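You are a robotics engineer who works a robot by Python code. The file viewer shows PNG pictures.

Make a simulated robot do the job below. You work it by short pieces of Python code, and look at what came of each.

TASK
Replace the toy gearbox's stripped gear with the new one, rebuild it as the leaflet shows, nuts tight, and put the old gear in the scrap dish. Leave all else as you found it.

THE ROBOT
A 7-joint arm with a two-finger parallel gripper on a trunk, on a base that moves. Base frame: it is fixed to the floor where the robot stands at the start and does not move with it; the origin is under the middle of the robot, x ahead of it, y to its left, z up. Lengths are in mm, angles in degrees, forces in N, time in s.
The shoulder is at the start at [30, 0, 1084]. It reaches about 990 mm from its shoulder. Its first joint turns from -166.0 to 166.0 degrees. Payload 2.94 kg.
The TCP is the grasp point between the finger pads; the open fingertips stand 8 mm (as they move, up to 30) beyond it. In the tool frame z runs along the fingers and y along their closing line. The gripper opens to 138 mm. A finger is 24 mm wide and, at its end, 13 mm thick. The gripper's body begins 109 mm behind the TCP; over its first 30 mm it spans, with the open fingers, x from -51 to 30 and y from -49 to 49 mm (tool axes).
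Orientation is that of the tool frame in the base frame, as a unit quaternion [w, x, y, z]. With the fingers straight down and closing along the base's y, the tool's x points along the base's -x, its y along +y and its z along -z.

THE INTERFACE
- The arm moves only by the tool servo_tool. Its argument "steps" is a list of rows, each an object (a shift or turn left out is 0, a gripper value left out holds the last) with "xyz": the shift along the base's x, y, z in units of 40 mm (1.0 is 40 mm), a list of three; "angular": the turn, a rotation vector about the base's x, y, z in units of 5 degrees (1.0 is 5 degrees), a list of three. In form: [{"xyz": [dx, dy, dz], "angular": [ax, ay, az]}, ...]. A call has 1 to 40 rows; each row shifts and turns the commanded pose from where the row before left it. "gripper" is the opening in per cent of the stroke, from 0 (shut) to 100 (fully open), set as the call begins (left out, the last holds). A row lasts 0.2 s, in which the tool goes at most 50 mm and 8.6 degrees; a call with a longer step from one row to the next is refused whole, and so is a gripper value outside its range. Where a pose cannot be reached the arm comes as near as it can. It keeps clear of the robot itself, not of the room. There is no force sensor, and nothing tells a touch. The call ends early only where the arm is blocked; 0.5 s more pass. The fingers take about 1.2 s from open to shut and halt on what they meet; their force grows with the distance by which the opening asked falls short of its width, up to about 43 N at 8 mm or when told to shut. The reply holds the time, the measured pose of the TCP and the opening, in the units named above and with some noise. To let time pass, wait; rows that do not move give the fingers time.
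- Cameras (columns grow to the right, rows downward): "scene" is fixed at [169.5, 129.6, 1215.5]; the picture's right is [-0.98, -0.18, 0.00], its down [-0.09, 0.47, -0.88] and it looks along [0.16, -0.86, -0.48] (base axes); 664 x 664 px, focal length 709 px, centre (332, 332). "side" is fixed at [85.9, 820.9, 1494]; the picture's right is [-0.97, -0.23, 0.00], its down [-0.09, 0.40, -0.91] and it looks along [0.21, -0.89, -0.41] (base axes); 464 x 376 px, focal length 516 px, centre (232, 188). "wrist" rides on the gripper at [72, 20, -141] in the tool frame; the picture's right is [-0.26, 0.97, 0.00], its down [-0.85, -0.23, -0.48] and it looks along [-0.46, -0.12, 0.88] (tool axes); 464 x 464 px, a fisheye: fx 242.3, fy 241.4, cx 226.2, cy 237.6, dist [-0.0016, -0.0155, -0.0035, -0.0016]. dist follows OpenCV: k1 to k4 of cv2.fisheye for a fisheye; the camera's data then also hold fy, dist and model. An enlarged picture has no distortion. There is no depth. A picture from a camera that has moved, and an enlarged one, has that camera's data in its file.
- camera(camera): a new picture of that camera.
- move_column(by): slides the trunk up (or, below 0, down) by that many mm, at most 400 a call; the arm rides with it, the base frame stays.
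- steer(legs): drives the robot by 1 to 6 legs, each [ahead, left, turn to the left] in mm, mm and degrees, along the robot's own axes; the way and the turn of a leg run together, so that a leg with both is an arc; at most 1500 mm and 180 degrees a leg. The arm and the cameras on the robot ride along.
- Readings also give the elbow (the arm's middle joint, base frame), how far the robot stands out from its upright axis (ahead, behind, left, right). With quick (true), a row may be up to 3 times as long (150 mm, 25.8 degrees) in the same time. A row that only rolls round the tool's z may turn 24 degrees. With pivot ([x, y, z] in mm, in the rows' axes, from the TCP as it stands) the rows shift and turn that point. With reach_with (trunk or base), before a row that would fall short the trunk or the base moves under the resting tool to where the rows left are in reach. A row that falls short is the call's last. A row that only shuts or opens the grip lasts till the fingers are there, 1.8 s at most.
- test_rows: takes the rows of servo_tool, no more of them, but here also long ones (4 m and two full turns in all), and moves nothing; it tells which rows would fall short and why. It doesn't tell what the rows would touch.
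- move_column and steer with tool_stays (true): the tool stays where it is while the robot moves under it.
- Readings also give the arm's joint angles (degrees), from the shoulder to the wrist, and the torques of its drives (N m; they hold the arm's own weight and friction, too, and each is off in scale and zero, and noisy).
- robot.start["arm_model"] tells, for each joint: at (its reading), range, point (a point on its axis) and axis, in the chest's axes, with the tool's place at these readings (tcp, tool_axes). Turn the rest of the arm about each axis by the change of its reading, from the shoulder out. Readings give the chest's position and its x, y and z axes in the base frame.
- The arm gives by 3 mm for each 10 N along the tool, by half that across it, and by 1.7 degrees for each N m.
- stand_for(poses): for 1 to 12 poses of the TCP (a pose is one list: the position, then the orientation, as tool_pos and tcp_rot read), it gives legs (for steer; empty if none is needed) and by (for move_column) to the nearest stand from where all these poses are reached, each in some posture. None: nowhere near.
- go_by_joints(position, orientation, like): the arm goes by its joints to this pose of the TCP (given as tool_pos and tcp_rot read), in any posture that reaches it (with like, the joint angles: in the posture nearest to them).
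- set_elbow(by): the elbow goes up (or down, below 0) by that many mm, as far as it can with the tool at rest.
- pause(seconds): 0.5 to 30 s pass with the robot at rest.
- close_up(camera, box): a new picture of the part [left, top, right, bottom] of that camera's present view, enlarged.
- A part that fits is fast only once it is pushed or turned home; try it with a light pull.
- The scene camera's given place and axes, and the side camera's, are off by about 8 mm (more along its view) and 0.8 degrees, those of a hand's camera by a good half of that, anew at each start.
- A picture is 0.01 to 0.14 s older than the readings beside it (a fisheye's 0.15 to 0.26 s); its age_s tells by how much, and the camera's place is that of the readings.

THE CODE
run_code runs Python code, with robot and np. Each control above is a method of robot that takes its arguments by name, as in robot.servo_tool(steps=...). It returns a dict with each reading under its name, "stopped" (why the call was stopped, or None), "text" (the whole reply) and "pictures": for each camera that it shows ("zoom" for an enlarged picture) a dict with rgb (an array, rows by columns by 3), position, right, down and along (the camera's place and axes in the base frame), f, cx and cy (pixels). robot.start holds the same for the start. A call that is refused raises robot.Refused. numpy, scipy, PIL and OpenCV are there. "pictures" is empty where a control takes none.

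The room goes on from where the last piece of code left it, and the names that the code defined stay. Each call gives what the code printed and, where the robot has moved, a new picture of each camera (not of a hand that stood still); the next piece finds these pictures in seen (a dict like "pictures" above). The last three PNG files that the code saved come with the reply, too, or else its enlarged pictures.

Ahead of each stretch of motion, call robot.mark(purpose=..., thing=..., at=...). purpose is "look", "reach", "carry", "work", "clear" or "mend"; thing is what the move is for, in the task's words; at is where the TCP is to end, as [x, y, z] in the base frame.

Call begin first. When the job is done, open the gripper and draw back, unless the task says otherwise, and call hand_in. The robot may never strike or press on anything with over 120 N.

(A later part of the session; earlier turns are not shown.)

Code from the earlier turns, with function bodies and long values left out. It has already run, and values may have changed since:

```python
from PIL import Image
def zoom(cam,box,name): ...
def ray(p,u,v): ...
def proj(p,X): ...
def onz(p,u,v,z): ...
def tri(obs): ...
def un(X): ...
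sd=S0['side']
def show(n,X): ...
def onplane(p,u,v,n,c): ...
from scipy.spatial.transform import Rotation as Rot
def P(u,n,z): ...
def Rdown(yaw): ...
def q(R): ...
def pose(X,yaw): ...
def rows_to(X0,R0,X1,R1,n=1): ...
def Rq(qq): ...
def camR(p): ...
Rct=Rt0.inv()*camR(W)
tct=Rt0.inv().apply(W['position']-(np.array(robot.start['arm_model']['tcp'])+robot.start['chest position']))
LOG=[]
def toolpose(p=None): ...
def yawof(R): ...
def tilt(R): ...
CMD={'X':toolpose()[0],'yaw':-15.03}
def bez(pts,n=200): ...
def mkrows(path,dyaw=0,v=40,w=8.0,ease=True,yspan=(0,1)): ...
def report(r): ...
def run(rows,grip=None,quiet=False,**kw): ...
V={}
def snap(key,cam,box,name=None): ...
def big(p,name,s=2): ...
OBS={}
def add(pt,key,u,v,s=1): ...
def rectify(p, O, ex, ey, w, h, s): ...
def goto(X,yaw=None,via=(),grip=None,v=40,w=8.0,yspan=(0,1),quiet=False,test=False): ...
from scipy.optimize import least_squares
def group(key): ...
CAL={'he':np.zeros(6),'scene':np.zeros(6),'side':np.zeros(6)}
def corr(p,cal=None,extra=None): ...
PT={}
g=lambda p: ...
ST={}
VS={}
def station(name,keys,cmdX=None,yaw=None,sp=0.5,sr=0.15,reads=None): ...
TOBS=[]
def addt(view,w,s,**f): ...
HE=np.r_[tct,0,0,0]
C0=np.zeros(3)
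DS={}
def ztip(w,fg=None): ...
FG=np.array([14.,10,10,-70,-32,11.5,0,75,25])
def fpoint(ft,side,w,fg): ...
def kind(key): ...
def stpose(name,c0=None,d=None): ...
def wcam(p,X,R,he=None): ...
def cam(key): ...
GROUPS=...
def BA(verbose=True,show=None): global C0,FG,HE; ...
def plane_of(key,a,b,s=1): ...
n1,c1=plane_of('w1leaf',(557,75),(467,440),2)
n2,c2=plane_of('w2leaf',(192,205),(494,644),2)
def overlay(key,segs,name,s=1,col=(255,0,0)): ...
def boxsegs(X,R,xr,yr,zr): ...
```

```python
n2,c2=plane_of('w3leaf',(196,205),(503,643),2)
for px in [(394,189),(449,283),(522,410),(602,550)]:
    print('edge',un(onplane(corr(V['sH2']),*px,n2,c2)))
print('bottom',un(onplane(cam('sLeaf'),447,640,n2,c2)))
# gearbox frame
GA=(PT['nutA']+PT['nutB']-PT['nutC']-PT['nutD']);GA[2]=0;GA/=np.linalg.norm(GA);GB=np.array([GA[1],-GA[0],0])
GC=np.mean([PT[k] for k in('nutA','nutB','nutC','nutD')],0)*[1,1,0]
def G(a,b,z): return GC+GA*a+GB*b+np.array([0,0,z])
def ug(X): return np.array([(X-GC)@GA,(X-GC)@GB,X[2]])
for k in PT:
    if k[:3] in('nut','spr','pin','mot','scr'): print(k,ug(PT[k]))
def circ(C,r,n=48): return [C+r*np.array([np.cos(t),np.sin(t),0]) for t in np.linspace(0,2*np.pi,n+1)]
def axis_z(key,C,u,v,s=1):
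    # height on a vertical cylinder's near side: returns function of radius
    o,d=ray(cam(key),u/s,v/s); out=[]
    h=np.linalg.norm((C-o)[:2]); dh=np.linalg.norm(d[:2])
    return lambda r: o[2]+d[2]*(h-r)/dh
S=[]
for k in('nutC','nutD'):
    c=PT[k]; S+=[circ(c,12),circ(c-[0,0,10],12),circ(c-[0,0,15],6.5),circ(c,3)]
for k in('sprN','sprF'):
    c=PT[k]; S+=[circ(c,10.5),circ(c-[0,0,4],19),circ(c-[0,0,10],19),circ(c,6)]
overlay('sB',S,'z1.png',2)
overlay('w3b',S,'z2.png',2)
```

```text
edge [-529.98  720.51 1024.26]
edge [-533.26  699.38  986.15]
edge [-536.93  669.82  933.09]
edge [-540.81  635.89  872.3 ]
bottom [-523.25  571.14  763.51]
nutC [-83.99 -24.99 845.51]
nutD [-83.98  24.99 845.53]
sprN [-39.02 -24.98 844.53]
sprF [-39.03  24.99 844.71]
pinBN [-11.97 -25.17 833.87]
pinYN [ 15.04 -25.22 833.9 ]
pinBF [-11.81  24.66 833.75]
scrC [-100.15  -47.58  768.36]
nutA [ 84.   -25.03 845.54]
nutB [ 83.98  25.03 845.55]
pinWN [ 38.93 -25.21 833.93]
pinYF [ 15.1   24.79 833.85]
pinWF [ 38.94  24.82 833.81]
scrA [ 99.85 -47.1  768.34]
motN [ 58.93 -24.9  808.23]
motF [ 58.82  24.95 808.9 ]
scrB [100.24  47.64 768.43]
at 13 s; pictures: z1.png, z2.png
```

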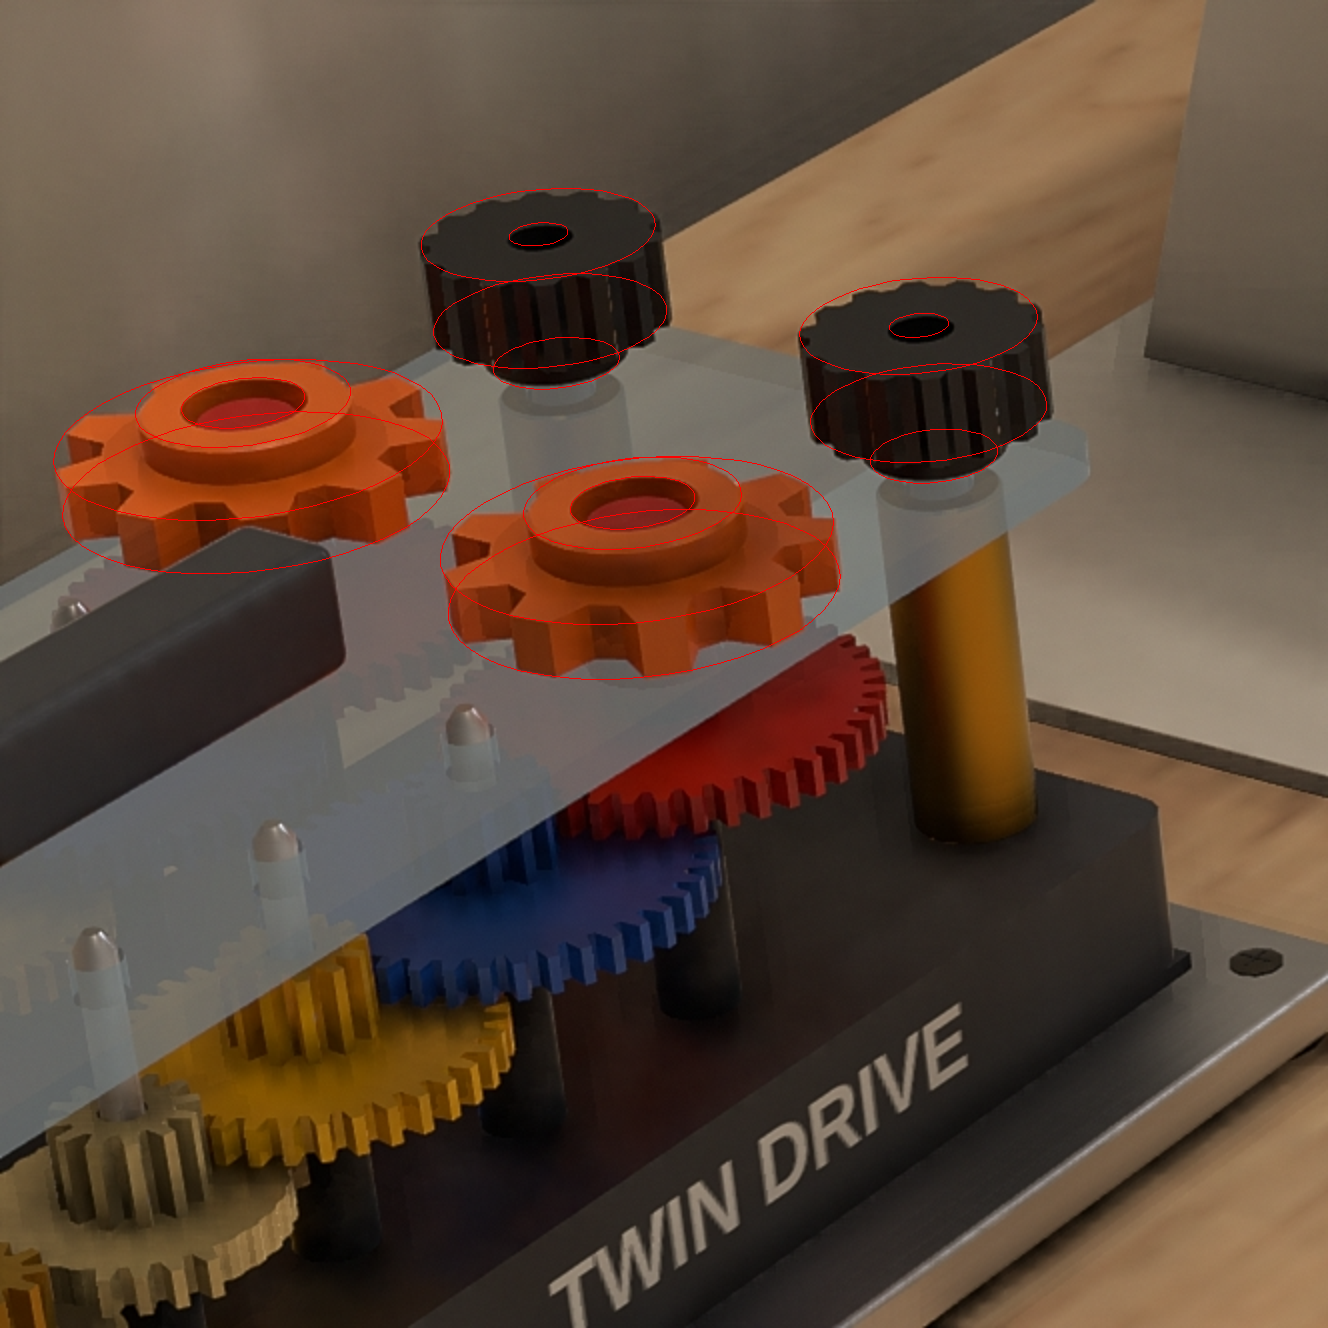

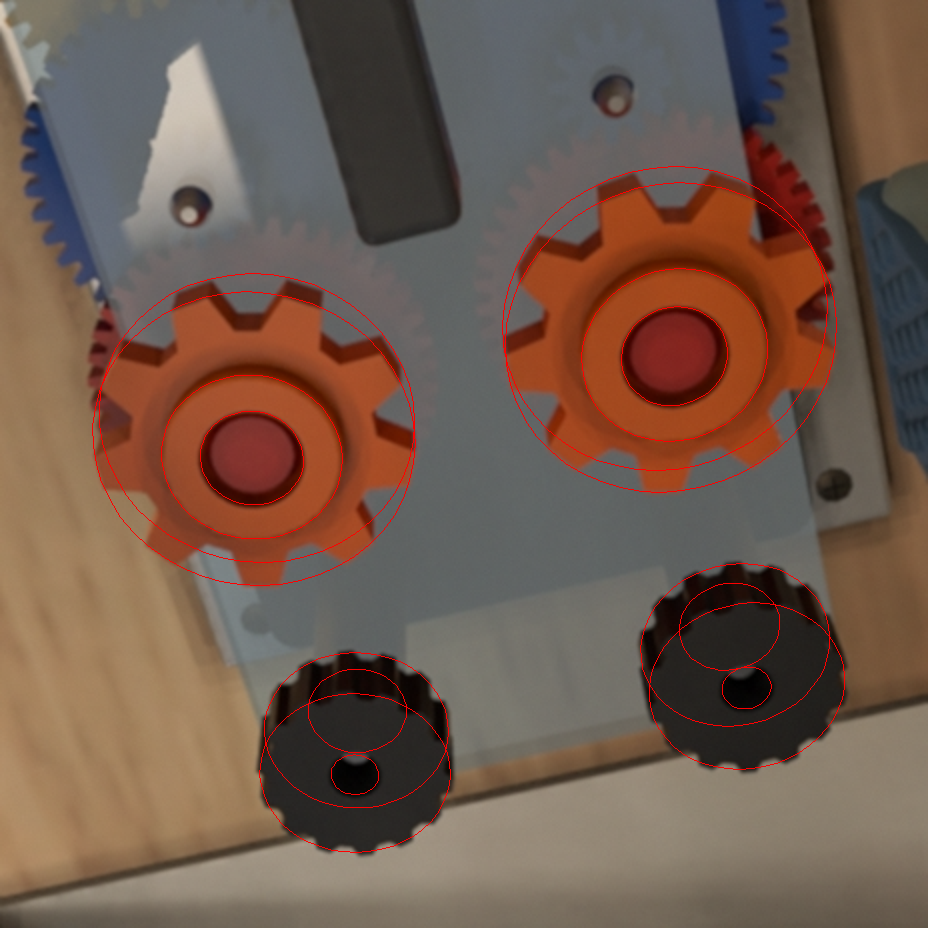

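```python
GANG=np.degrees(np.arctan2(GA[1],GA[0]))
def yaw_for(theta): return GANG-theta-90
def pct(w): return w/137.8*100
Z0={'xyz':[0,0,0],'angular':[0,0,0]}
def goto(X,yaw=None,via=(),grip=None,v=40,w=8.0,yspan=(0,1),quiet=False,test=False,settle=2,pre=(),post=()):
    # X, via: true TCP positions; C0 is the offset between the commanded and the true pose
    dy=0 if yaw is None else yaw-CMD['yaw']
    X0=CMD['X']+40*np.sum([r['xyz'] for r in pre]+[[0,0,0]],0)
    rows=list(pre)+mkrows(bez([X0,*[a-C0 for a in via],X-C0]),dy,v=v,w=w,yspan=yspan)+list(post)+[Z0]*settle
    if test:
        print(len(rows),robot.test_rows(steps=rows[:40])['text']); return
    return run(rows,grip=grip,quiet=quiet)
print(GANG,yaw_for(140))
sN=PT['sprN']*[1,1,0]
robot.mark(purpose='reach',thing='near orange sprocket',at=(sN+[0,0,863]).tolist())
r=goto(sN+[0,0,886],yaw=yaw_for(140),via=[sN+[0,0,912]],grip=pct(47),v=25)
```

```text
74.4066137708629 -155.59338622913708
t 14.9 stopped None grip 47.0 read [-419.69  663.23  885.8 ] cam-tcp [-419.51  664.58  885.23] cmd [-421.17  662.17  885.53] yaw -155.55/-155.59 tilt [ 0.14 -0.02]
   J [15.5, 42.7, -2.5, 81.4, 2.0, 55.9, 122.0] tq [-0.47, -20.61, 0.59, -6.7, 0.08, -0.2, -0.09] chest [12.6, -261.0, 1083.8]
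at 15 s; pictures: scene, wrist, side
```

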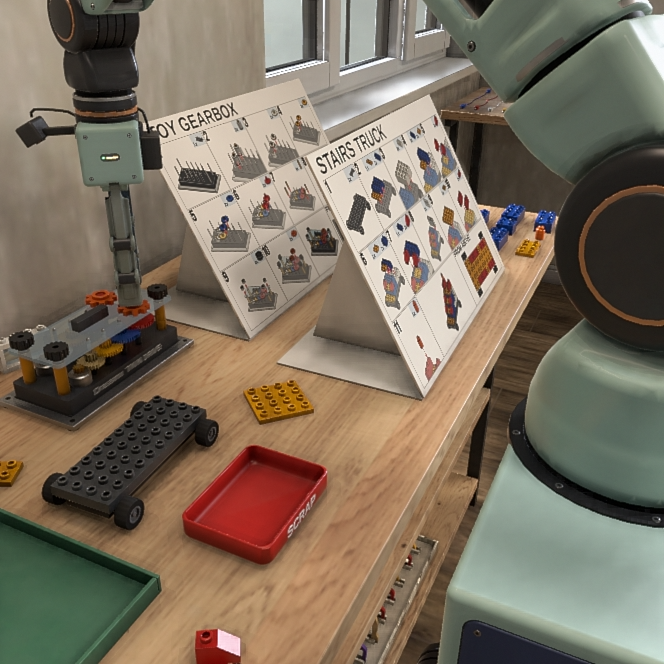

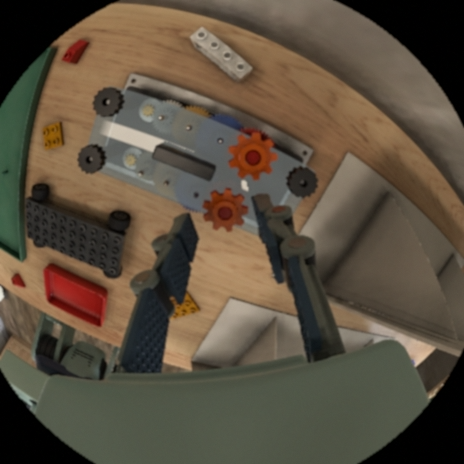

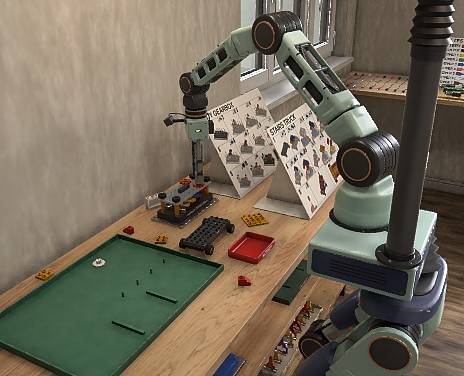

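```python
from scipy.ndimage import map_coordinates,gaussian_filter
from PIL import ImageDraw
def snap_at(key,cname,pcam,X,half=None,name=None):
    W_,H_=pcam['rgb'].shape[1],pcam['rgb'].shape[0]
    half=half or {'wrist':39,'scene':56,'side':39}[cname]
    u,v=proj(pcam,X)[0]; u=np.clip(round(u),half,W_-half); v=np.clip(round(v),half,H_-half)
    return snap(key,cname,[u-half,v-half,u+half,v+half],name)
def patch(p,C,size,s,ex=None,ey=None):
    ex=GA if ex is None else ex; ey=GB if ey is None else ey
    return rectify(p,C-ex*size/2-ey*size/2,ex,ey,size,size,s)
def fitcircle(img,s,r,pol,c0=None,search=2.5,tol=0.7,chan=None,angs=None):
    # img: rectified patch; returns centre offset (mm) from the patch centre, radius, inlier share
    I=img.astype(float); I=I.mean(2) if chan is None else I@np.array(chan,float)
    I=gaussian_filter(np.log(np.maximum(I,0)+12) if chan is None else I,0.08*s); H=I.shape[0]
    th=np.linspace(0,2*np.pi,72,endpoint=False) if angs is None else np.radians(angs); cs,sn=np.cos(th),np.sin(th)
    def smp(cx,cy,rr): return map_coordinates(I,[H/2-.5+s*(cy+np.multiply.outer(rr,sn)),H/2-.5+s*(cx+np.multiply.outer(rr,cs))],order=1,mode='nearest')
    best=None; c0=np.zeros(2) if c0 is None else c0
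    for cx in c0[0]+np.arange(-search,search+.01,.2):
        for cy in c0[1]+np.arange(-search,search+.01,.2):
            a=smp(cx,cy,np.array([r-.3,r+.3])); d=(a[1]-a[0]); d=d*pol if pol else np.abs(d)
            sco=np.mean(np.sign(d)*np.sqrt(np.abs(d)))
            if best is None or sco>best[0]: best=(sco,cx,cy)
    c=np.array(best[1:]); rr=r
    for it in range(3):
        rs=rr+np.arange(-tol,tol+.001,.04); a=smp(c[0],c[1],rs); d=np.gradient(a,axis=0); d=d*pol if pol else np.abs(d)
        k=d.argmax(0); ok=(k>0)&(k<len(rs)-1); e=rs[k]; w=np.sqrt(np.maximum(d.max(0),0))*ok; w=np.minimum(w,np.median(w[ok]) if ok.any() else 0)
        A=np.stack([cs,sn,np.ones_like(cs)],1); ww=w.copy()
        for j in range(6):
            sol=np.linalg.lstsq(A*ww[:,None],e*ww,rcond=None)[0]; rsd=e-A@sol; ww=w/(1+(rsd/0.12)**2)
        c=c+sol[:2]; rr=sol[2]; tol=max(0.4,tol*.7)
    return c,rr,float(np.mean(ok&(np.abs(rsd)<0.15)))
LM={'nut':(3.2,1),'spr':(6.0,1),'scr':(2.75,1),'pin':(0.95,-1),'mot':(0.8,-1)}
def montage(tiles,name,cols=5):
    h=max(t.height for t in tiles); w=max(t.width for t in tiles); rows=(len(tiles)+cols-1)//cols
    M=Image.new('RGB',(w*min(cols,len(tiles)),h*rows))
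    for i,t in enumerate(tiles): M.paste(t,(w*(i%cols),h*(i//cols)))
    M.save(name)
def tile(img,s,c,r,label,gain=True):
    if gain: img=np.clip(img.astype(float)*min(3,230/max(np.percentile(img,99),1)),0,255).astype(np.uint8)
    t=Image.fromarray(img); d=ImageDraw.Draw(t); H=img.shape[0]; x,y=H/2-.5+s*c[0],H/2-.5+s*c[1]
    for rr in np.atleast_1d(r): d.ellipse([x-rr*s,y-rr*s,x+rr*s,y+rr*s],outline=(0,255,0))
    d.text((2,2),label,fill=(255,255,0)); return t
def look(st,names,sp=0.5,png='z1.png',search=2.5):
    full=robot.camera(camera='wrist')['pictures']['wrist']; V[st+'full']=full
    station(st,[st+'full'],sp=sp,reads=[LOG[-1][1],LOG[-1][2]]); pc=cam(st+'full'); tiles=[]
    for n in names:
        k=st+'_'+n; snap_at(k,'wrist',pc,PT[n]); VS[k]=st; p=cam(k)
        r0,pol=LM[n[:3]]; img=patch(p,PT[n],18,12)
        c,rr,inl=fitcircle(img,12,r0,pol,search=search,tol=min(0.7,r0*.5))
        add(n,k,*proj(p,PT[n]+GA*c[0]+GB*c[1])[0]); print(n,c,'r %.2f in %.2f'%(rr,inl))
        tiles.append(tile(img,12,c,rr,n))
    montage(tiles,png)
def drop(st,*names):
    for n in names: OBS[n].pop(st+'_'+n,None)
PT['scrD']=G(-100,47.5,768.4)
look('s4',['nutA','nutB','nutD','sprN','sprF','scrB','scrD','pinWN','pinYN','pinBN','pinWF','pinYF','pinBF','motN','motF'])
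big(snap('s4f','wrist',[125,175,325,375]),'z2.png'); VS['s4f']='s4'
snap('s4s','scene',[70,210,181,321],'z3.png'); VS['s4s']='s4'
```

```text
nutA [-0.46 -0.36] r 3.20 in 0.81
nutB [-0.44 -0.22] r 3.23 in 0.78
nutD [-1.06 -0.35] r 3.30 in 0.75
sprN [-0.91 -0.57] r 6.17 in 0.93
sprF [-0.95 -0.32] r 6.17 in 0.88
scrB [-0.57 -0.17] r 2.73 in 0.97
scrD [-0.98 -0.23] r 2.80 in 1.00
pinWN [-0.47 -0.33] r 0.99 in 1.00
pinYN [-0.7  -0.32] r 0.98 in 1.00
pinBN [-0.86 -0.42] r 0.95 in 1.00
pinWF [-0.41 -0.14] r 1.02 in 1.00
pinYF [-0.8  -0.14] r 1.00 in 1.00
pinBF [-0.96  0.  ] r 0.98 in 1.00
motN [-0.26 -0.58] r 0.57 in 1.00
motF [-0.38 -0.08] r 0.59 in 1.00
at 15 s; pictures: z1.png, z2.png, z3.png
```

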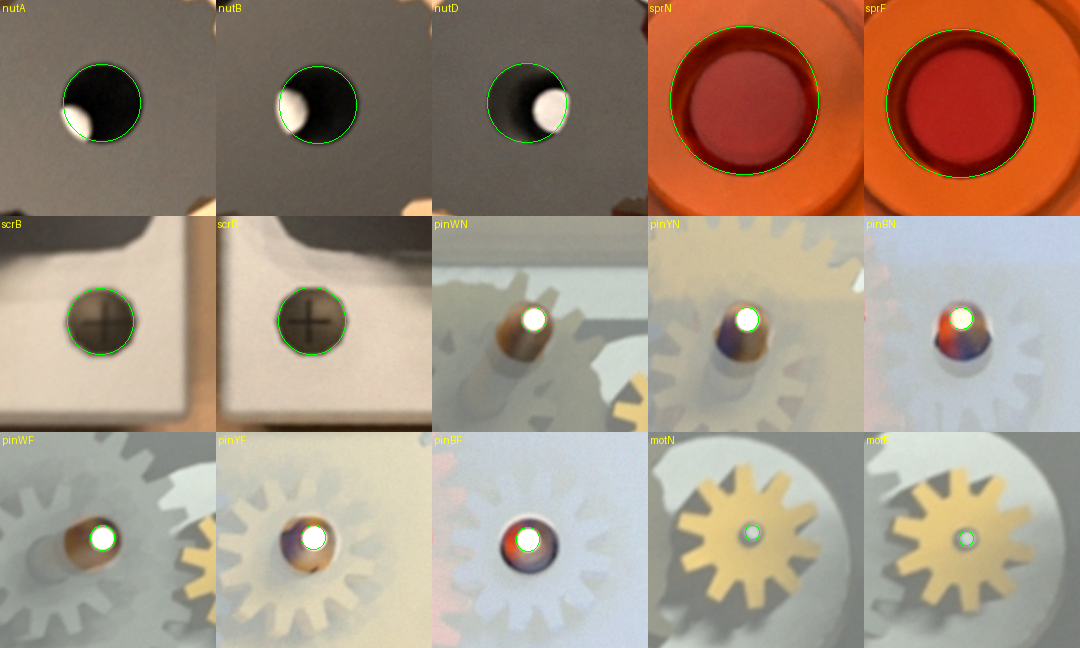

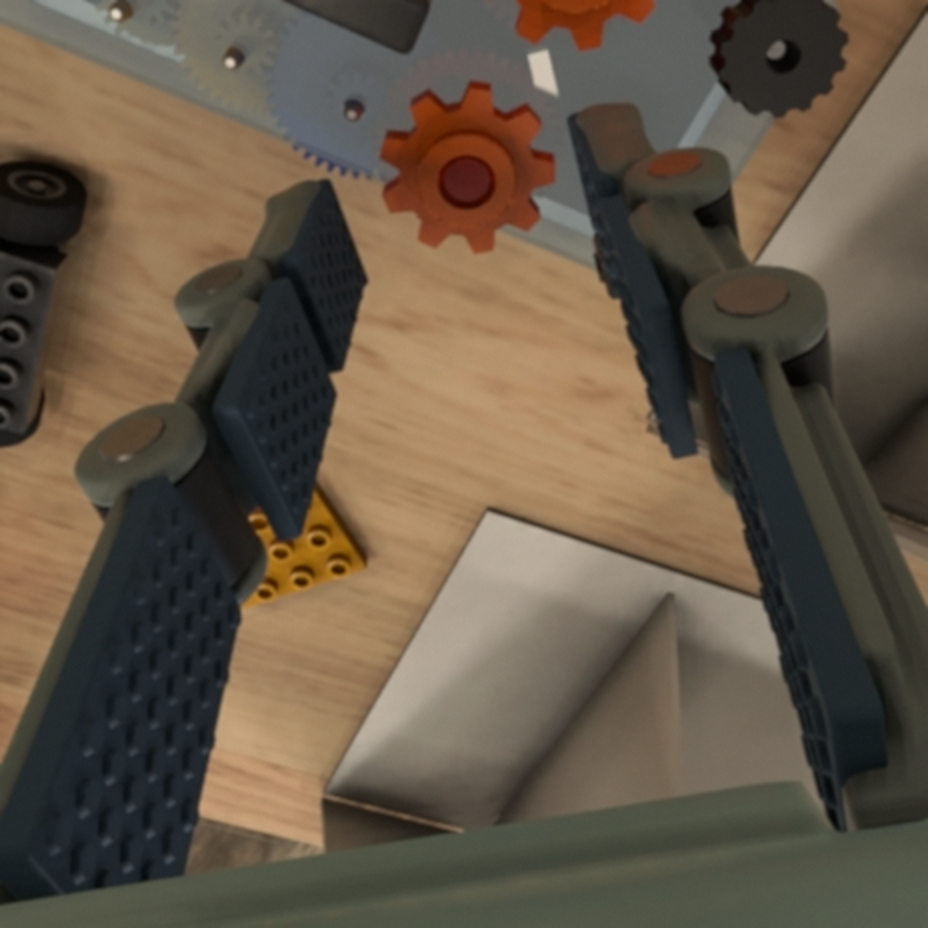

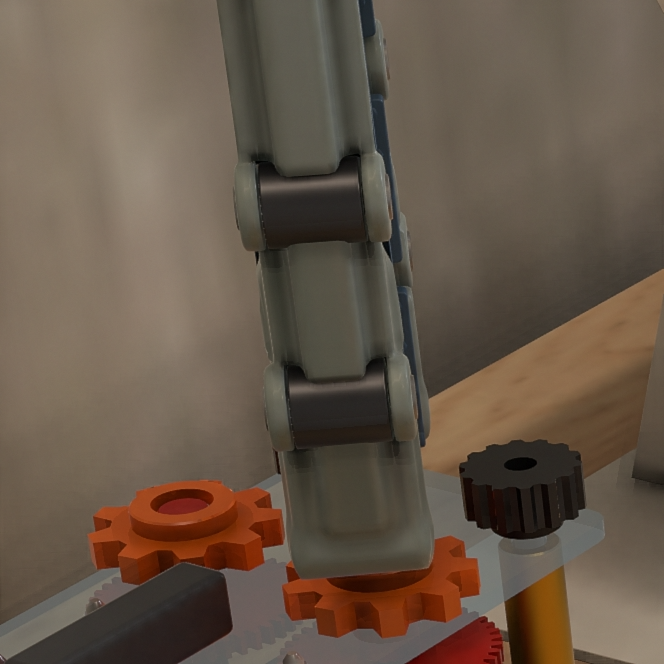

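```python
def lookfingers(st,w,png='z2.png',keys=None):
    X,R=stpose(st); ex,ey=R.apply([0,1,0]),R.apply([0,0,1]); tiles=[]
    for ft in 'md':
        for side in (-1,1):
            C=X+R.apply(fpoint(ft,side,w,FG))
            if keys is None:
                k='%s_f%s%d'%(st,ft,side); snap_at(k,'wrist',cam(st+'full'),C); VS[k]=st
            else: k=keys[side]
            p=cam(k); img=patch(p,C,16,12,ex,ey)
            c,rr,inl=fitcircle(img,12,3.9,-1,chan=[1,-1,0],search=2,tol=.9)
            print(ft,side,c,'r %.2f in %.2f'%(rr,inl)); tiles.append(tile(img,12,c,rr,ft+str(side)))
            TOBS[:]=[t for t in TOBS if t[:3]!=(k,ft,side)]
            TOBS.append((k,ft,side,w,*proj(p,C+ex*c[0]+ey*c[1])[0]))
    return tiles
tl=lookfingers('s4',47.0)+lookfingers('s3',85.9,keys={-1:'w3fl',1:'w3fr'})
montage(tl,'z1.png',4)
tl=[]
for k in('w3a','w3b','w3c','w1L','w1R'):
    for n in [n for n in OBS if k in OBS[n] and n[:3] in LM]:
        if k[1]=='1' and n[:3] in('pin','mot'): continue
        if (k,n)==('w3b','scrC'): continue
        p=cam(k); r0,pol=LM[n[:3]]; img=patch(p,PT[n],14,12)
        c,rr,inl=fitcircle(img,12,r0,pol,search=.8,tol=min(0.7,r0*.5))
        new=proj(p,PT[n]+GA*c[0]+GB*c[1])[0]; print(k,n,c,'r %.2f in %.2f'%(rr,inl),new-OBS[n][k])
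        if inl>.6: add(n,k,*new)
        tl.append(tile(img,12,c,rr,k+n))
montage(tl,'z2.png',7)
BA(show=[k for k in PT if k[:3] in LM])
```

```text
m -1 [-0.25 -0.01] r 3.98 in 0.89
m 1 [-0.05 -0.09] r 3.98 in 0.99
d -1 [-0.16  0.11] r 4.02 in 0.54
d 1 [-0.13  0.01] r 3.99 in 0.93
m -1 [-0.28  0.41] r 4.01 in 0.88
m 1 [-0.01  0.3 ] r 3.98 in 0.72
d -1 [-0.27  0.52] r 3.95 in 0.58
d 1 [-0.11  0.21] r 4.01 in 0.60
w3a nutA [-0.02 -0.06] r 3.19 in 0.79 [0.31 0.28]
w3a nutB [ 0.05 -0.05] r 3.21 in 0.85 [0.12 0.18]
w3a pinWN [-0.07  0.06] r 1.07 in 1.00 [ 0.53 -0.06]
w3a pinYF [-0.32  0.17] r 0.98 in 1.00 [0.25 0.57]
w3a pinWF [-0.11  0.13] r 1.01 in 1.00 [0.42 0.37]
w3a motN [ 0.08 -0.26] r 0.48 in 1.00 [-0.16  0.07]
w3a motF [0.16 0.01] r 0.49 in 1.00 [0.07 0.19]
w3a scrB [-0.1  -0.18] r 2.69 in 0.97 [-0.13  0.47]
w3b nutC [-0.07 -0.04] r 3.15 in 0.81 [0.24 0.27]
w3b nutD [-0.05 -0.01] r 3.19 in 0.79 [0.58 0.13]
w3b sprN [-0.15 -0.14] r 6.03 in 1.00 [-0.23  0.55]
w3b sprF [-0.08 -0.02] r 6.05 in 0.99 [0.06 0.04]
w3b pinBN [-0.23  0.05] r 1.01 in 1.00 [0.1  0.26]
w3b pinBF [-0.41  0.28] r 0.97 in 1.00 [0.22 0.65]
w3b scrD [ 0.07 -0.03] r 2.76 in 0.92 [-0.09  0.65]
w3c pinYN [-0.21  0.12] r 0.97 in 0.99 [-0.01  0.33]
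w3c pinWN [-0.02  0.06] r 1.05 in 1.00 [-0.05  0.26]
w3c pinWF [-0.04  0.12] r 0.99 in 1.00 [0.11 0.38]
w1L nutC [-0.18  0.31] r 3.18 in 0.86 [0.08 0.4 ]
w1L nutD [-0.27  0.47] r 3.16 in 0.96 [0.25 0.22]
w1L sprN [-0.06  0.5 ] r 6.08 in 1.00 [0.1  1.02]
w1L sprF [-0.1   0.52] r 6.07 in 0.99 [-0.08  1.15]
w1L scrC [-0.22  0.26] r 2.75 in 0.88 [0.01 0.32]
w1R nutA [0.01 0.47] r 3.19 in 0.74 [0.59 0.94]
w1R nutB [-0.11  0.29] r 3.14 in 0.83 [0.36 0.56]
w1R scrA [-0.03  0.07] r 2.71 in 0.92 [0.28 0.35]
cost 105.9 232 he [  72.14   21.91 -138.34   -0.07   -0.31    0.22] +- [0.37 0.18 0.52 0.09 0.07 0.04]
scene [ 4.31 -0.89  2.57  0.46  0.43 -0.44] side [-3.94  1.2   0.81 -0.24 -0.27  0.38] c0 [1.11 1.69 0.23] 
fg [ 13.3   14.88  13.89 -76.85 -36.6   11.65   0.49  66.4   34.35] [0.27 0.13 0.13 0.45 0.42 0.18 0.25 1.37 0.67] ztip [np.float64(27.1), np.float64(28.7), np.float64(29.7), np.float64(30.1), np.float64(29.2), np.float64(25.8)]
s0 [-0.13  1.06  0.4 ] [-0.01 -0.02  0.01]
s1 [1.79 0.37 0.3 ] [ 0.32 -0.09 -0.21]
s3 [-0.5  -0.16  0.32] [-0.2  -0.12  0.07]
s4 [ 0.39  0.1  -0.38] [ 0.   -0.01  0.03]
s4_motF 0.26 []; s4_motN 0.28 []; s4_nutA 0.31 []; s4_nutB 0.22 []; s4_nutD 0.19 []; s4_pinBF 0.30 []; s4_pinBN 0.16 []; s4_pinWF 0.57 []; s4_pinWN 0.25 []; s4_pinYF 0.05 []; s4_pinYN 0.15 []; s4_scrB 0.21 []; s4_scrD 0.04 []; s4_sprF 0.18 []; s4_sprN 0.15 []; sA 0.95 []; sB 0.98 []; w1A 0.28 []; w1L 0.92 []; w1R 0.88 []; w1leaf 0.69 []; w1tray 0.25 []; w3a 0.33 []; w3b 0.35 []; w3c 0.28 []; w3leaf 0.25 []; w3left 1.10 [('p44a', [0.2, 4.2])]; z2 0.82 []; zs1 1.77 [('scrC', [-6.1, 1.1])]; zs2 0.51 []; zsc 0.83 []; zw1 0.61 []; Ts4_fd-1 0.22 []; Ts4_fd1 0.32 []; Ts4_fm-1 0.38 []; Ts4_fm1 0.07 []; TsH1 1.45 [(('d', 1), [0.8, -3.4])]; TsH3 1.29 [(('d', 1), [0.1, 2.6]), (('tb', 1), [-0.6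, -2.3])]; Tw1fl 0.98 []; Tw1fr 0.78 []; Tw3fl 0.45 []; Tw3fr 0.62 []; 
nutC [-465.41  663.43  845.58] [0.43 0.47 0.59]
nutD [-465.82  713.39  845.6 ] [0.42 0.47 0.59]
sprN [-420.42  663.79  844.74] [0.41 0.41 0.6 ]
sprF [-420.88  713.79  844.88] [0.41 0.43 0.61]
pinBN [-393.44  663.86  833.83] [0.4  0.41 0.59]
pinYN [-366.37  664.09  833.85] [0.4  0.42 0.58]
pinBF [-393.81  713.89  833.65] [0.41 0.42 0.59]
scrC [-481.34  640.64  768.43] [0.5  0.54 0.7 ]
nutA [-297.39  664.96  845.59] [0.43 0.49 0.58]
nutB [-297.87  714.96  845.6 ] [0.45 0.48 0.58]
pinWN [-342.39  664.33  833.92] [0.41 0.44 0.58]
pinYF [-366.84  714.16  833.81] [0.42 0.43 0.59]
pinWF [-342.84  714.4   833.82] [0.43 0.44 0.59]
scrA [-281.33  643.04  768.41] [0.52 0.55 0.7 ]
motN [-322.33  664.65  808.48] [0.44 0.47 0.64]
motF [-322.92  714.71  808.9 ] [0.45 0.47 0.71]
scrB [-281.89  737.62  768.49] [0.53 0.54 0.69]
scrD [-481.99  735.7   768.44] [0.49 0.57 0.71]
at 15 s; pictures: z1.png, z2.png
```

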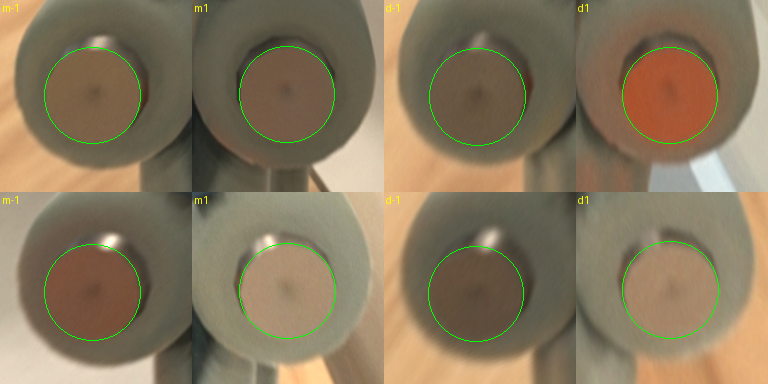

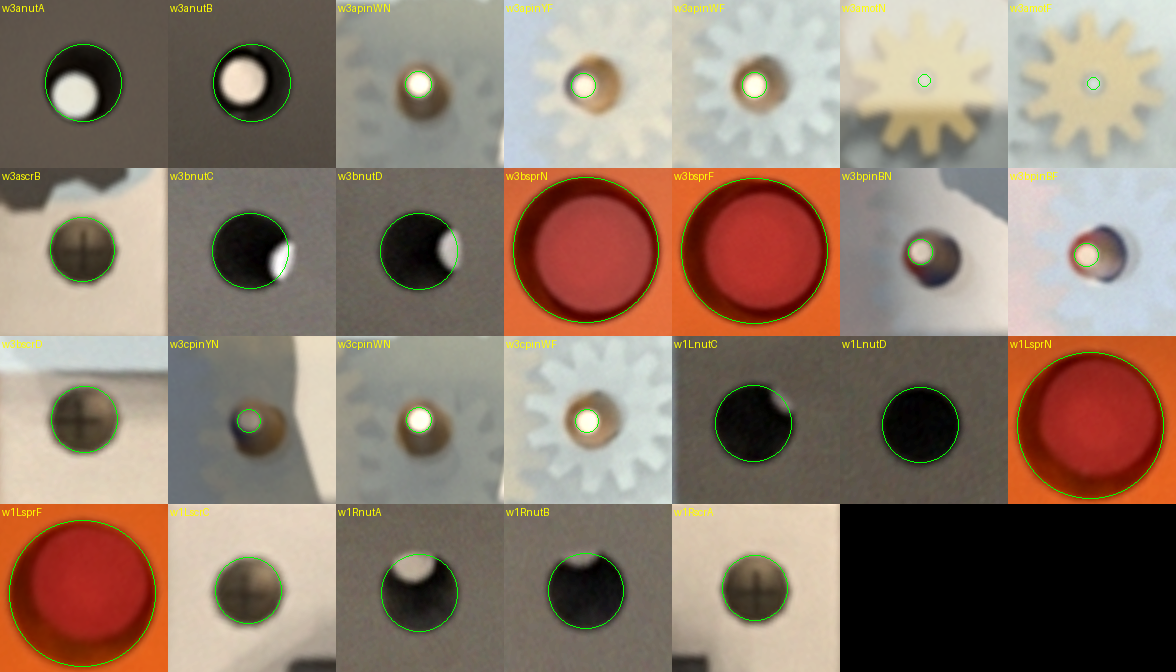

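```python
for n in OBS:
    if n[:3]=='pin':
        for k in('w1L','w1R'): OBS[n].pop(k,None)
OBS['scrC'].pop('zs1'); OBS['p44a'].pop('w3left')
BA(verbose=False,show=['sprN','sprF','nutA','nutC','pinWN'])
def setG():
    global GA,GB,GC,GANG
    GA=(PT['nutA']+PT['nutB']-PT['nutC']-PT['nutD']);GA[2]=0;GA/=np.linalg.norm(GA);GB=np.array([GA[1],-GA[0],0])
    GC=np.mean([PT[k] for k in('nutA','nutB','nutC','nutD')],0)*[1,1,0]; GANG=np.degrees(np.arctan2(GA[1],GA[0]))
setG()
def Z(z): return np.array([0,0,float(z)])
def xy(X): return np.array([X[0],X[1],0.])
sN=xy(PT['sprN'])
r=goto(sN+Z(863.3)-DS['s4'][:3],v=12,settle=0)
def grip(w,n=1,quiet=False): return run([Z0]*n,grip=pct(w),quiet=quiet)
r=grip(0,2)
```

```text
cost 55.9 212 he [  72.03   21.96 -138.35   -0.03   -0.33    0.21] +- [0.37 0.18 0.52 0.09 0.07 0.04]
scene [ 4.15 -1.22  1.68  0.43  0.46 -0.47] side [-7.94  0.57 -4.13 -0.25 -0.1   0.18] c0 [1.11 1.67 0.22] 
fg [ 13.27  14.87  13.9  -76.89 -36.59  11.65   0.49  66.05  34.48] [0.27 0.13 0.13 0.45 0.42 0.18 0.25 1.34 0.66] ztip [np.float64(27.1), np.float64(28.7), np.float64(29.7), np.float64(30.1), np.float64(29.3), np.float64(25.8)]
s0 [-0.32  1.    0.38] [-0.01 -0.02  0.02]
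s1 [2.19 0.12 0.33] [ 0.39 -0.09 -0.2 ]
s3 [-0.5  -0.14  0.33] [-0.18 -0.09  0.07]
s4 [ 0.36  0.12 -0.4 ] [0.06 0.01 0.05]
nutC [-465.38  663.25  845.28] [0.43 0.47 0.59]
sprN [-420.43  663.64  844.43] [0.41 0.41 0.6 ]
sprF [-420.9   713.71  844.51] [0.41 0.43 0.62]
nutA [-297.18  664.77  845.31] [0.43 0.49 0.58]
pinWN [-342.34  664.27  833.94] [0.41 0.44 0.59]
t 15.7 stopped None grip 47.0 read [-421.33  662.53  863.  ] cam-tcp [-420.47  664.28  861.95] cmd [-421.91  661.85  863.47] yaw -155.52/-155.59 tilt [ 0.12 -0.03]
   J [15.6, 44.6, -2.6, 82.1, 2.3, 53.4, 121.6] tq [-0.64, -22.51, 0.36, -6.22, 0.09, -0.18, -0.03] chest [12.7, -261.0, 1083.8]
t 16.7 stopped None grip 34.9 read [-421.35  662.43  863.3 ] cam-tcp [-420.45  664.27  862.21] cmd [-421.91  661.85  863.47] yaw -155.51/-155.59 tilt [ 0.16 -0.06]
   J [15.6, 44.6, -2.6, 82.1, 2.3, 53.4, 121.6] tq [-0.67, -21.51, 0.91, -7.08, 0.1, -0.18, -0.02] chest [12.6, -261.0, 1083.8]
at 17 s; pictures: scene, wrist, side
```

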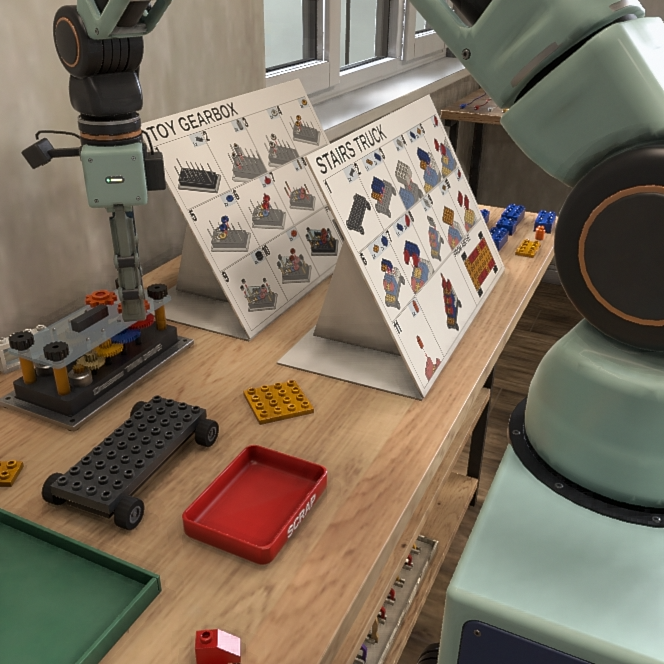

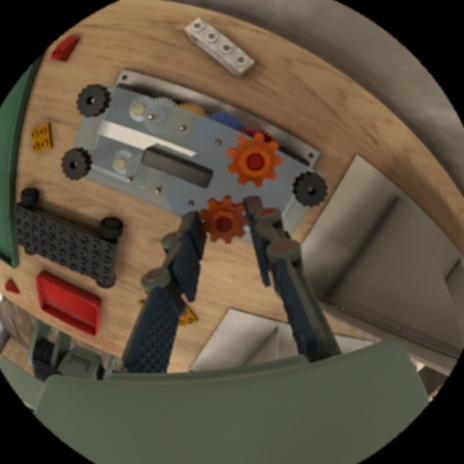

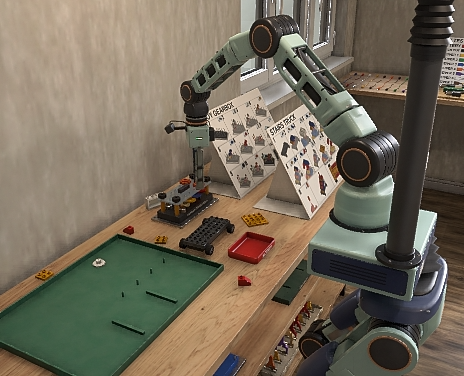

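```python
def locate(st,names,png='z1.png',search=2.0,sp=0.5,sr=0.15,quiet=True,minin=0.6):
    full=robot.camera(camera='wrist')['pictures']['wrist']; V[st+'full']=full; DS.pop(st,None)
    station(st,[st+'full'],sp=sp,sr=sr,reads=[LOG[-1][1],LOG[-1][2]]); pc=cam(st+'full'); tiles=[]; ob=[]
    for n in names:
        k=st+'_'+n; snap_at(k,'wrist',pc,PT[n]); VS[k]=st; p=cam(k)
        r0,pol=LM[n[:3]]; img=patch(p,PT[n],max(12,2*r0+8),12)
        c,rr,inl=fitcircle(img,12,r0,pol,search=search,tol=min(0.7,r0*.5))
        ok=inl>=minin and abs(rr-r0)<max(0.3,0.05*r0)
        if ok: ob.append((k,n,proj(p,PT[n]+GA*c[0]+GB*c[1])[0]))
        if not quiet or not ok: print(n,c,'r %.2f in %.2f'%(rr,inl),ok)
        tiles.append(tile(img,12,c,rr,n+('' if ok else ' X')))
    if png: montage(tiles,png,6)
    def res(d,det=False):
        X,R=stpose(st,d=d); e=np.array([proj(wcam(V[k],X,R),PT[n])[0]-uv for k,n,uv in ob])
        if det: return e
        e=e.ravel()/0.5
        return np.r_[np.sign(e)*np.sqrt(4*np.log(1+e**2/4)),d/np.r_[[max(sp,1.0)]*3,[sr*1.5]*3]]
    s0=least_squares(lambda d: np.r_[res(d,True).ravel()/.5,d/np.r_[[1.]*3,[sr]*3]],np.zeros(6),loss='soft_l1'); s=least_squares(res,s0.x); DS[st]=s.x; e=res(s.x,True)
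    for (k,n,uv),ee in zip(ob,e):
        if np.abs(ee).max()<2: add(n,k,*uv)
    X,R=stpose(st)
    print(st,'tool in gearbox frame',ug(X),'dev',np.array([s.x[:3]@GA,s.x[:3]@GB,s.x[2]]),'rot',np.array([s.x[3:]@GA,s.x[3:]@GB,s.x[5]]),'n',len(ob),'rms %.2f'%np.sqrt((e**2).mean()),[(n,np.round(ee,1).tolist()) for (k,n,uv),ee in zip(ob,e) if np.abs(ee).max()>1.5])
    return X,R
def inhand(key,Ct,r,pol,size=None,chan=None,search=2.0,tol=0.7,s=12,angs=None,p=None):
    # circle of radius r near tool-frame point Ct, in the plane of that tool z
    I=Rot.identity(); O=np.zeros(3); Ct=np.array(Ct,float)
    if p is None: p=snap_at(key,'wrist',wcam(V['w3'],O,I),Ct)
    pc=wcam(p,O,I); ex,ey=np.array([0,1.,0]),np.array([-1.,0,0])
    img=patch(pc,Ct,size or 2*r+10,s,ex,ey); c,rr,inl=fitcircle(img,s,r,pol,search=search,tol=tol,chan=chan,angs=angs)
    Cn=Ct+ex*c[0]+ey*c[1]; print(key,'in hand',Cn,'r %.2f in %.2f'%(rr,inl))
    return Cn,rr,tile(img,s,c,rr,key)
LID=['nutA','nutB','nutD','scrB','scrD','pinWN','pinYN','pinWF','pinYF','pinBF']
X,R=locate('s5',LID+['sprF'])
HOLD={}
Ct=R.inv().apply(PT['sprN']-X); print(Ct)
Cn,rr,t=inhand('sprN0',Ct,6.0,1,size=44)
HOLD['sprN']=dict(X=X,R=R,cmd=CMD['X'].copy(),yaw=CMD['yaw'],C=Cn)
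robot.mark(purpose='work',thing='near orange sprocket',at=(X+Z(20)).tolist())
r=goto(CMD['X']+C0+Z(20),v=4)
Cn2,rr,t2=inhand('sprN1',Ct,6.0,1,size=44); montage([t,t2],'z2.png')
snap('tmp','scene',[70,230,181,341],'z3.png')
```

```text
s5 tool in gearbox frame [-39.72 -25.35 862.58] dev [-0.21 -0.18 -1.12] rot [0.06 0.05 0.06] n 11 rms 0.16 []
[ 0.6  -0.22 18.15]
sprN0 in hand [ 0.53 -0.01 18.15] r 6.16 in 0.92
t 18.6 stopped None grip 34.9 read [-420.97  663.47  883.9 ] cam-tcp [-420.25  665.18  883.48] cmd [-421.91  661.85  883.47] yaw -155.51/-155.59 tilt [0.17 0.05]
   J [15.4, 42.9, -2.9, 81.4, 2.4, 55.7, 121.6] tq [-0.46, -21.25, 0.53, -6.93, 0.04, -0.15, -0.07] chest [12.7, -261.0, 1083.8]
sprN1 in hand [ 0.55  0.71 18.15] r 5.99 in 0.38
at 19 s; pictures: scene, wrist, side, z1.png, z2.png, z3.png
```

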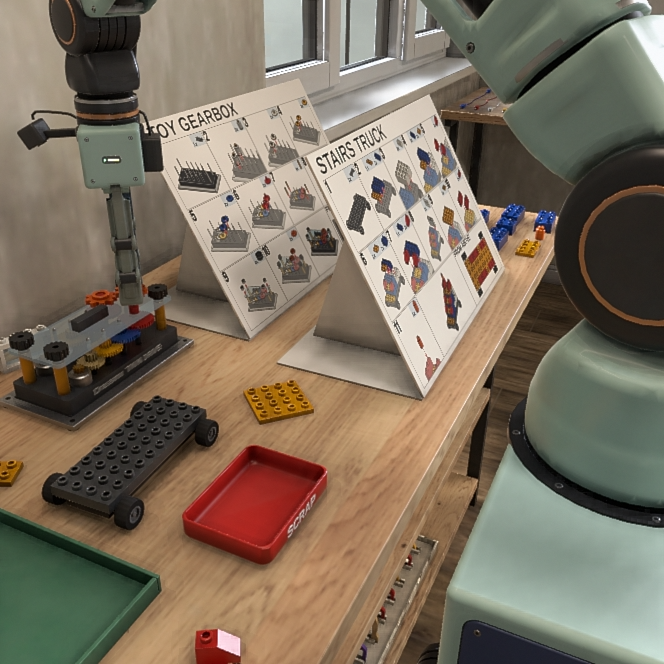

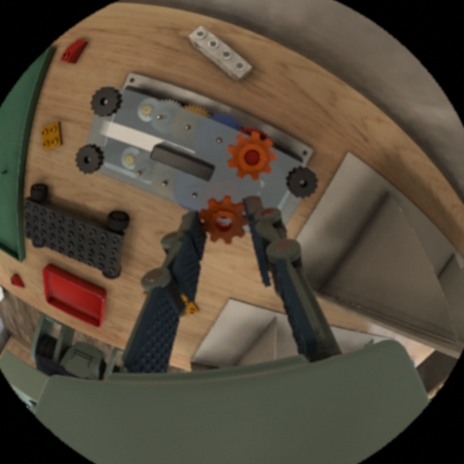

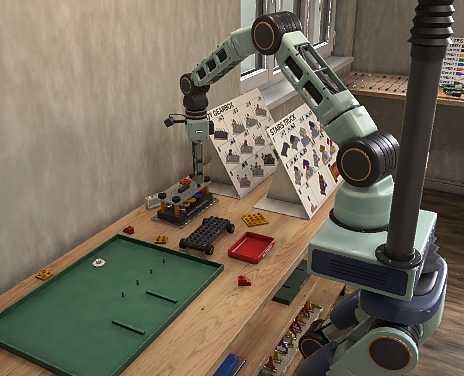

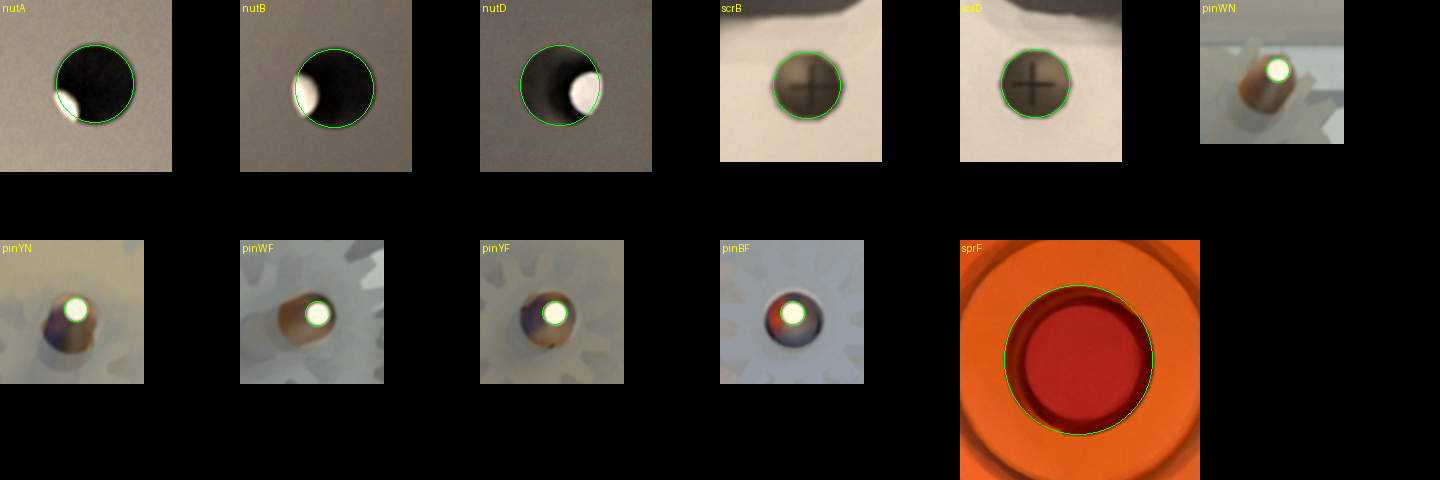

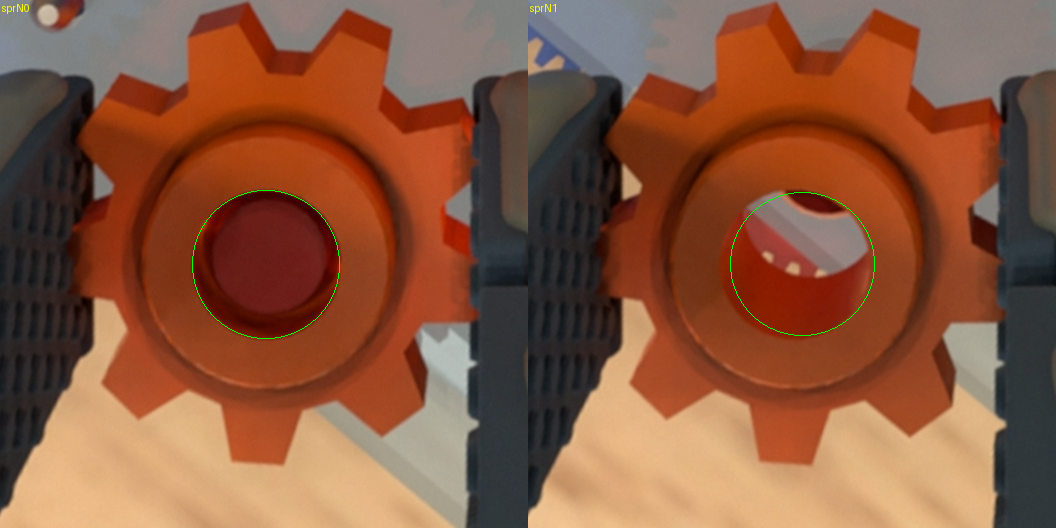

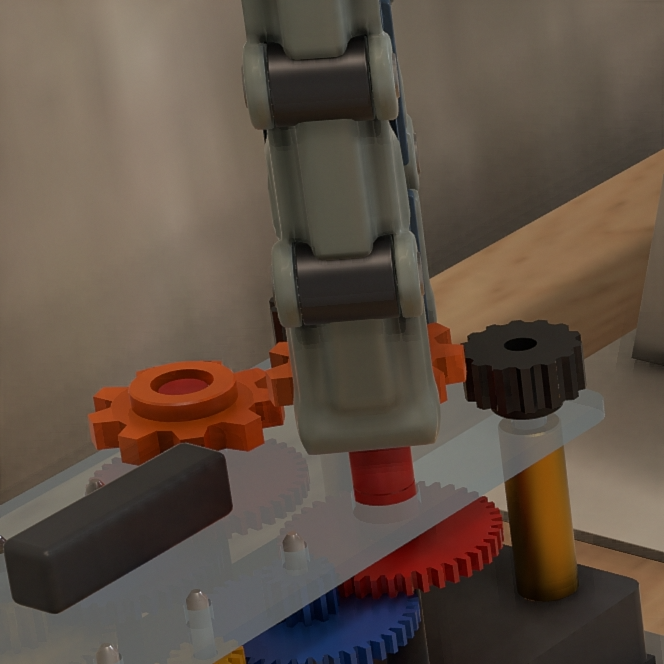

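```python
print('tray far corner top',un(tri([(cam('w3left'),872/2-4,76/2+3),(corr(sd),119,235)])[0]))
for z in (761,775): print(z,un(onz(cam('w1tray'),298/2,297/2,z)),un(onz(cam('w1tray'),600/2,862/2,z)),un(onz(cam('w1tray'),451/2,843/2,z)))
print('table back',un(onz(cam('w1A'),0,855/2,758)))
PARK={'sprN':P(-88,625,0)}
robot.mark(purpose='carry',thing='near orange sprocket',at=(PARK['sprN']+Z(793)).tolist())
r=goto(PARK['sprN']+Z(815),via=[sN+Z(935),PARK['sprN']+Z(950)],v=45)
```

```text
tray far corner top [-143.37  763.1   773.02]
761 [-132.85  415.89  761.  ] [102.96 767.74 761.  ] [ -8.98 721.35 761.  ]
775 [-140.8   421.22  775.  ] [ 84.96 758.06 775.  ] [-22.21 713.65 775.  ]
table back [-651.04  834.94  758.  ]
t 21.5 stopped None grip 34.9 read [-86.43 624.75 815.4 ] cam-tcp [-87.05 624.81 815.65] cmd [-89.11 623.32 814.78] yaw -155.49/-155.59 tilt [0.19 0.04]
   J [-17.6, 43.9, -0.1, 93.1, 0.2, 43.0, 157.9] tq [0.05, -21.1, 1.07, -5.43, 0.15, -0.14, -0.12] chest [12.6, -261.0, 1083.6]
at 22 s; pictures: scene, wrist, side
```

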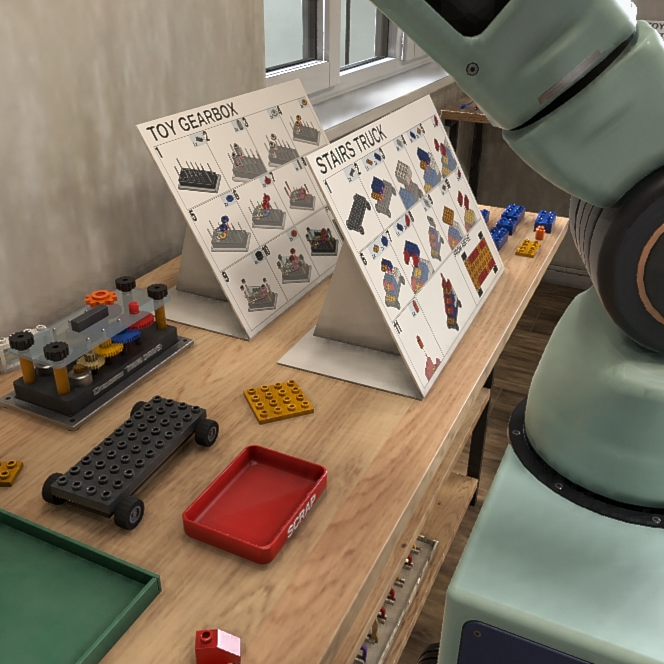

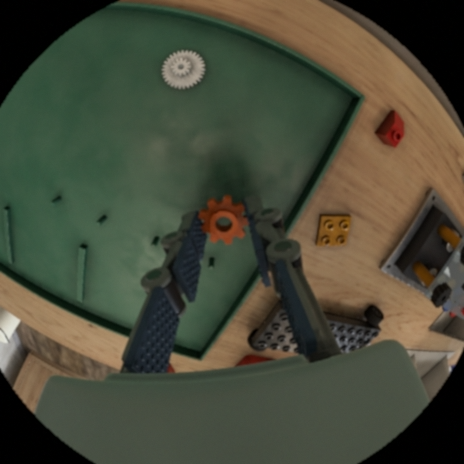

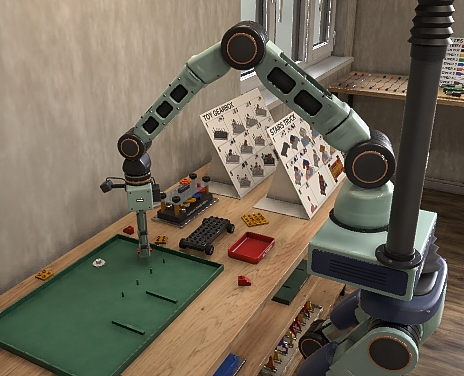

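```python
X,R=locate('s6',['scrA','scrB'],png=None,search=3,quiet=False)
for k,b in {'s6new':[145,30,223,108],'s6peg':[140,215,230,305],'s6cor':[300,70,410,180],'s6peg2':[30,175,125,270],'s6pl':[295,192,373,270]}.items(): snap(k,'wrist',b); VS[k]='s6'
def pair(keys,name,s=1.5):
    montage([Image.fromarray(V[k]['rgb']).resize((int(V[k]['rgb'].shape[1]*s),int(V[k]['rgb'].shape[0]*s)),Image.BICUBIC) for k in keys],name,2)
big(V['s6new'],'z1.png')
snap('s6side','side',[85,230,163,308])
pair(['s6peg','s6peg2','s6cor','s6side'],'z2.png',1.5)
big(V['w1new'],'z3.png')
```

```text
scrA [-0.94 -0.12] r 2.86 in 0.75 True
scrB [-1.64 -0.26] r 2.81 in 0.83 True
s6 tool in gearbox frame [293.95 -66.87 815.15] dev [ 1.02 -0.15  0.15] rot [0.13 0.02 0.14] n 2 rms 0.23 []
at 22 s; pictures: z1.png, z2.png, z3.png
```

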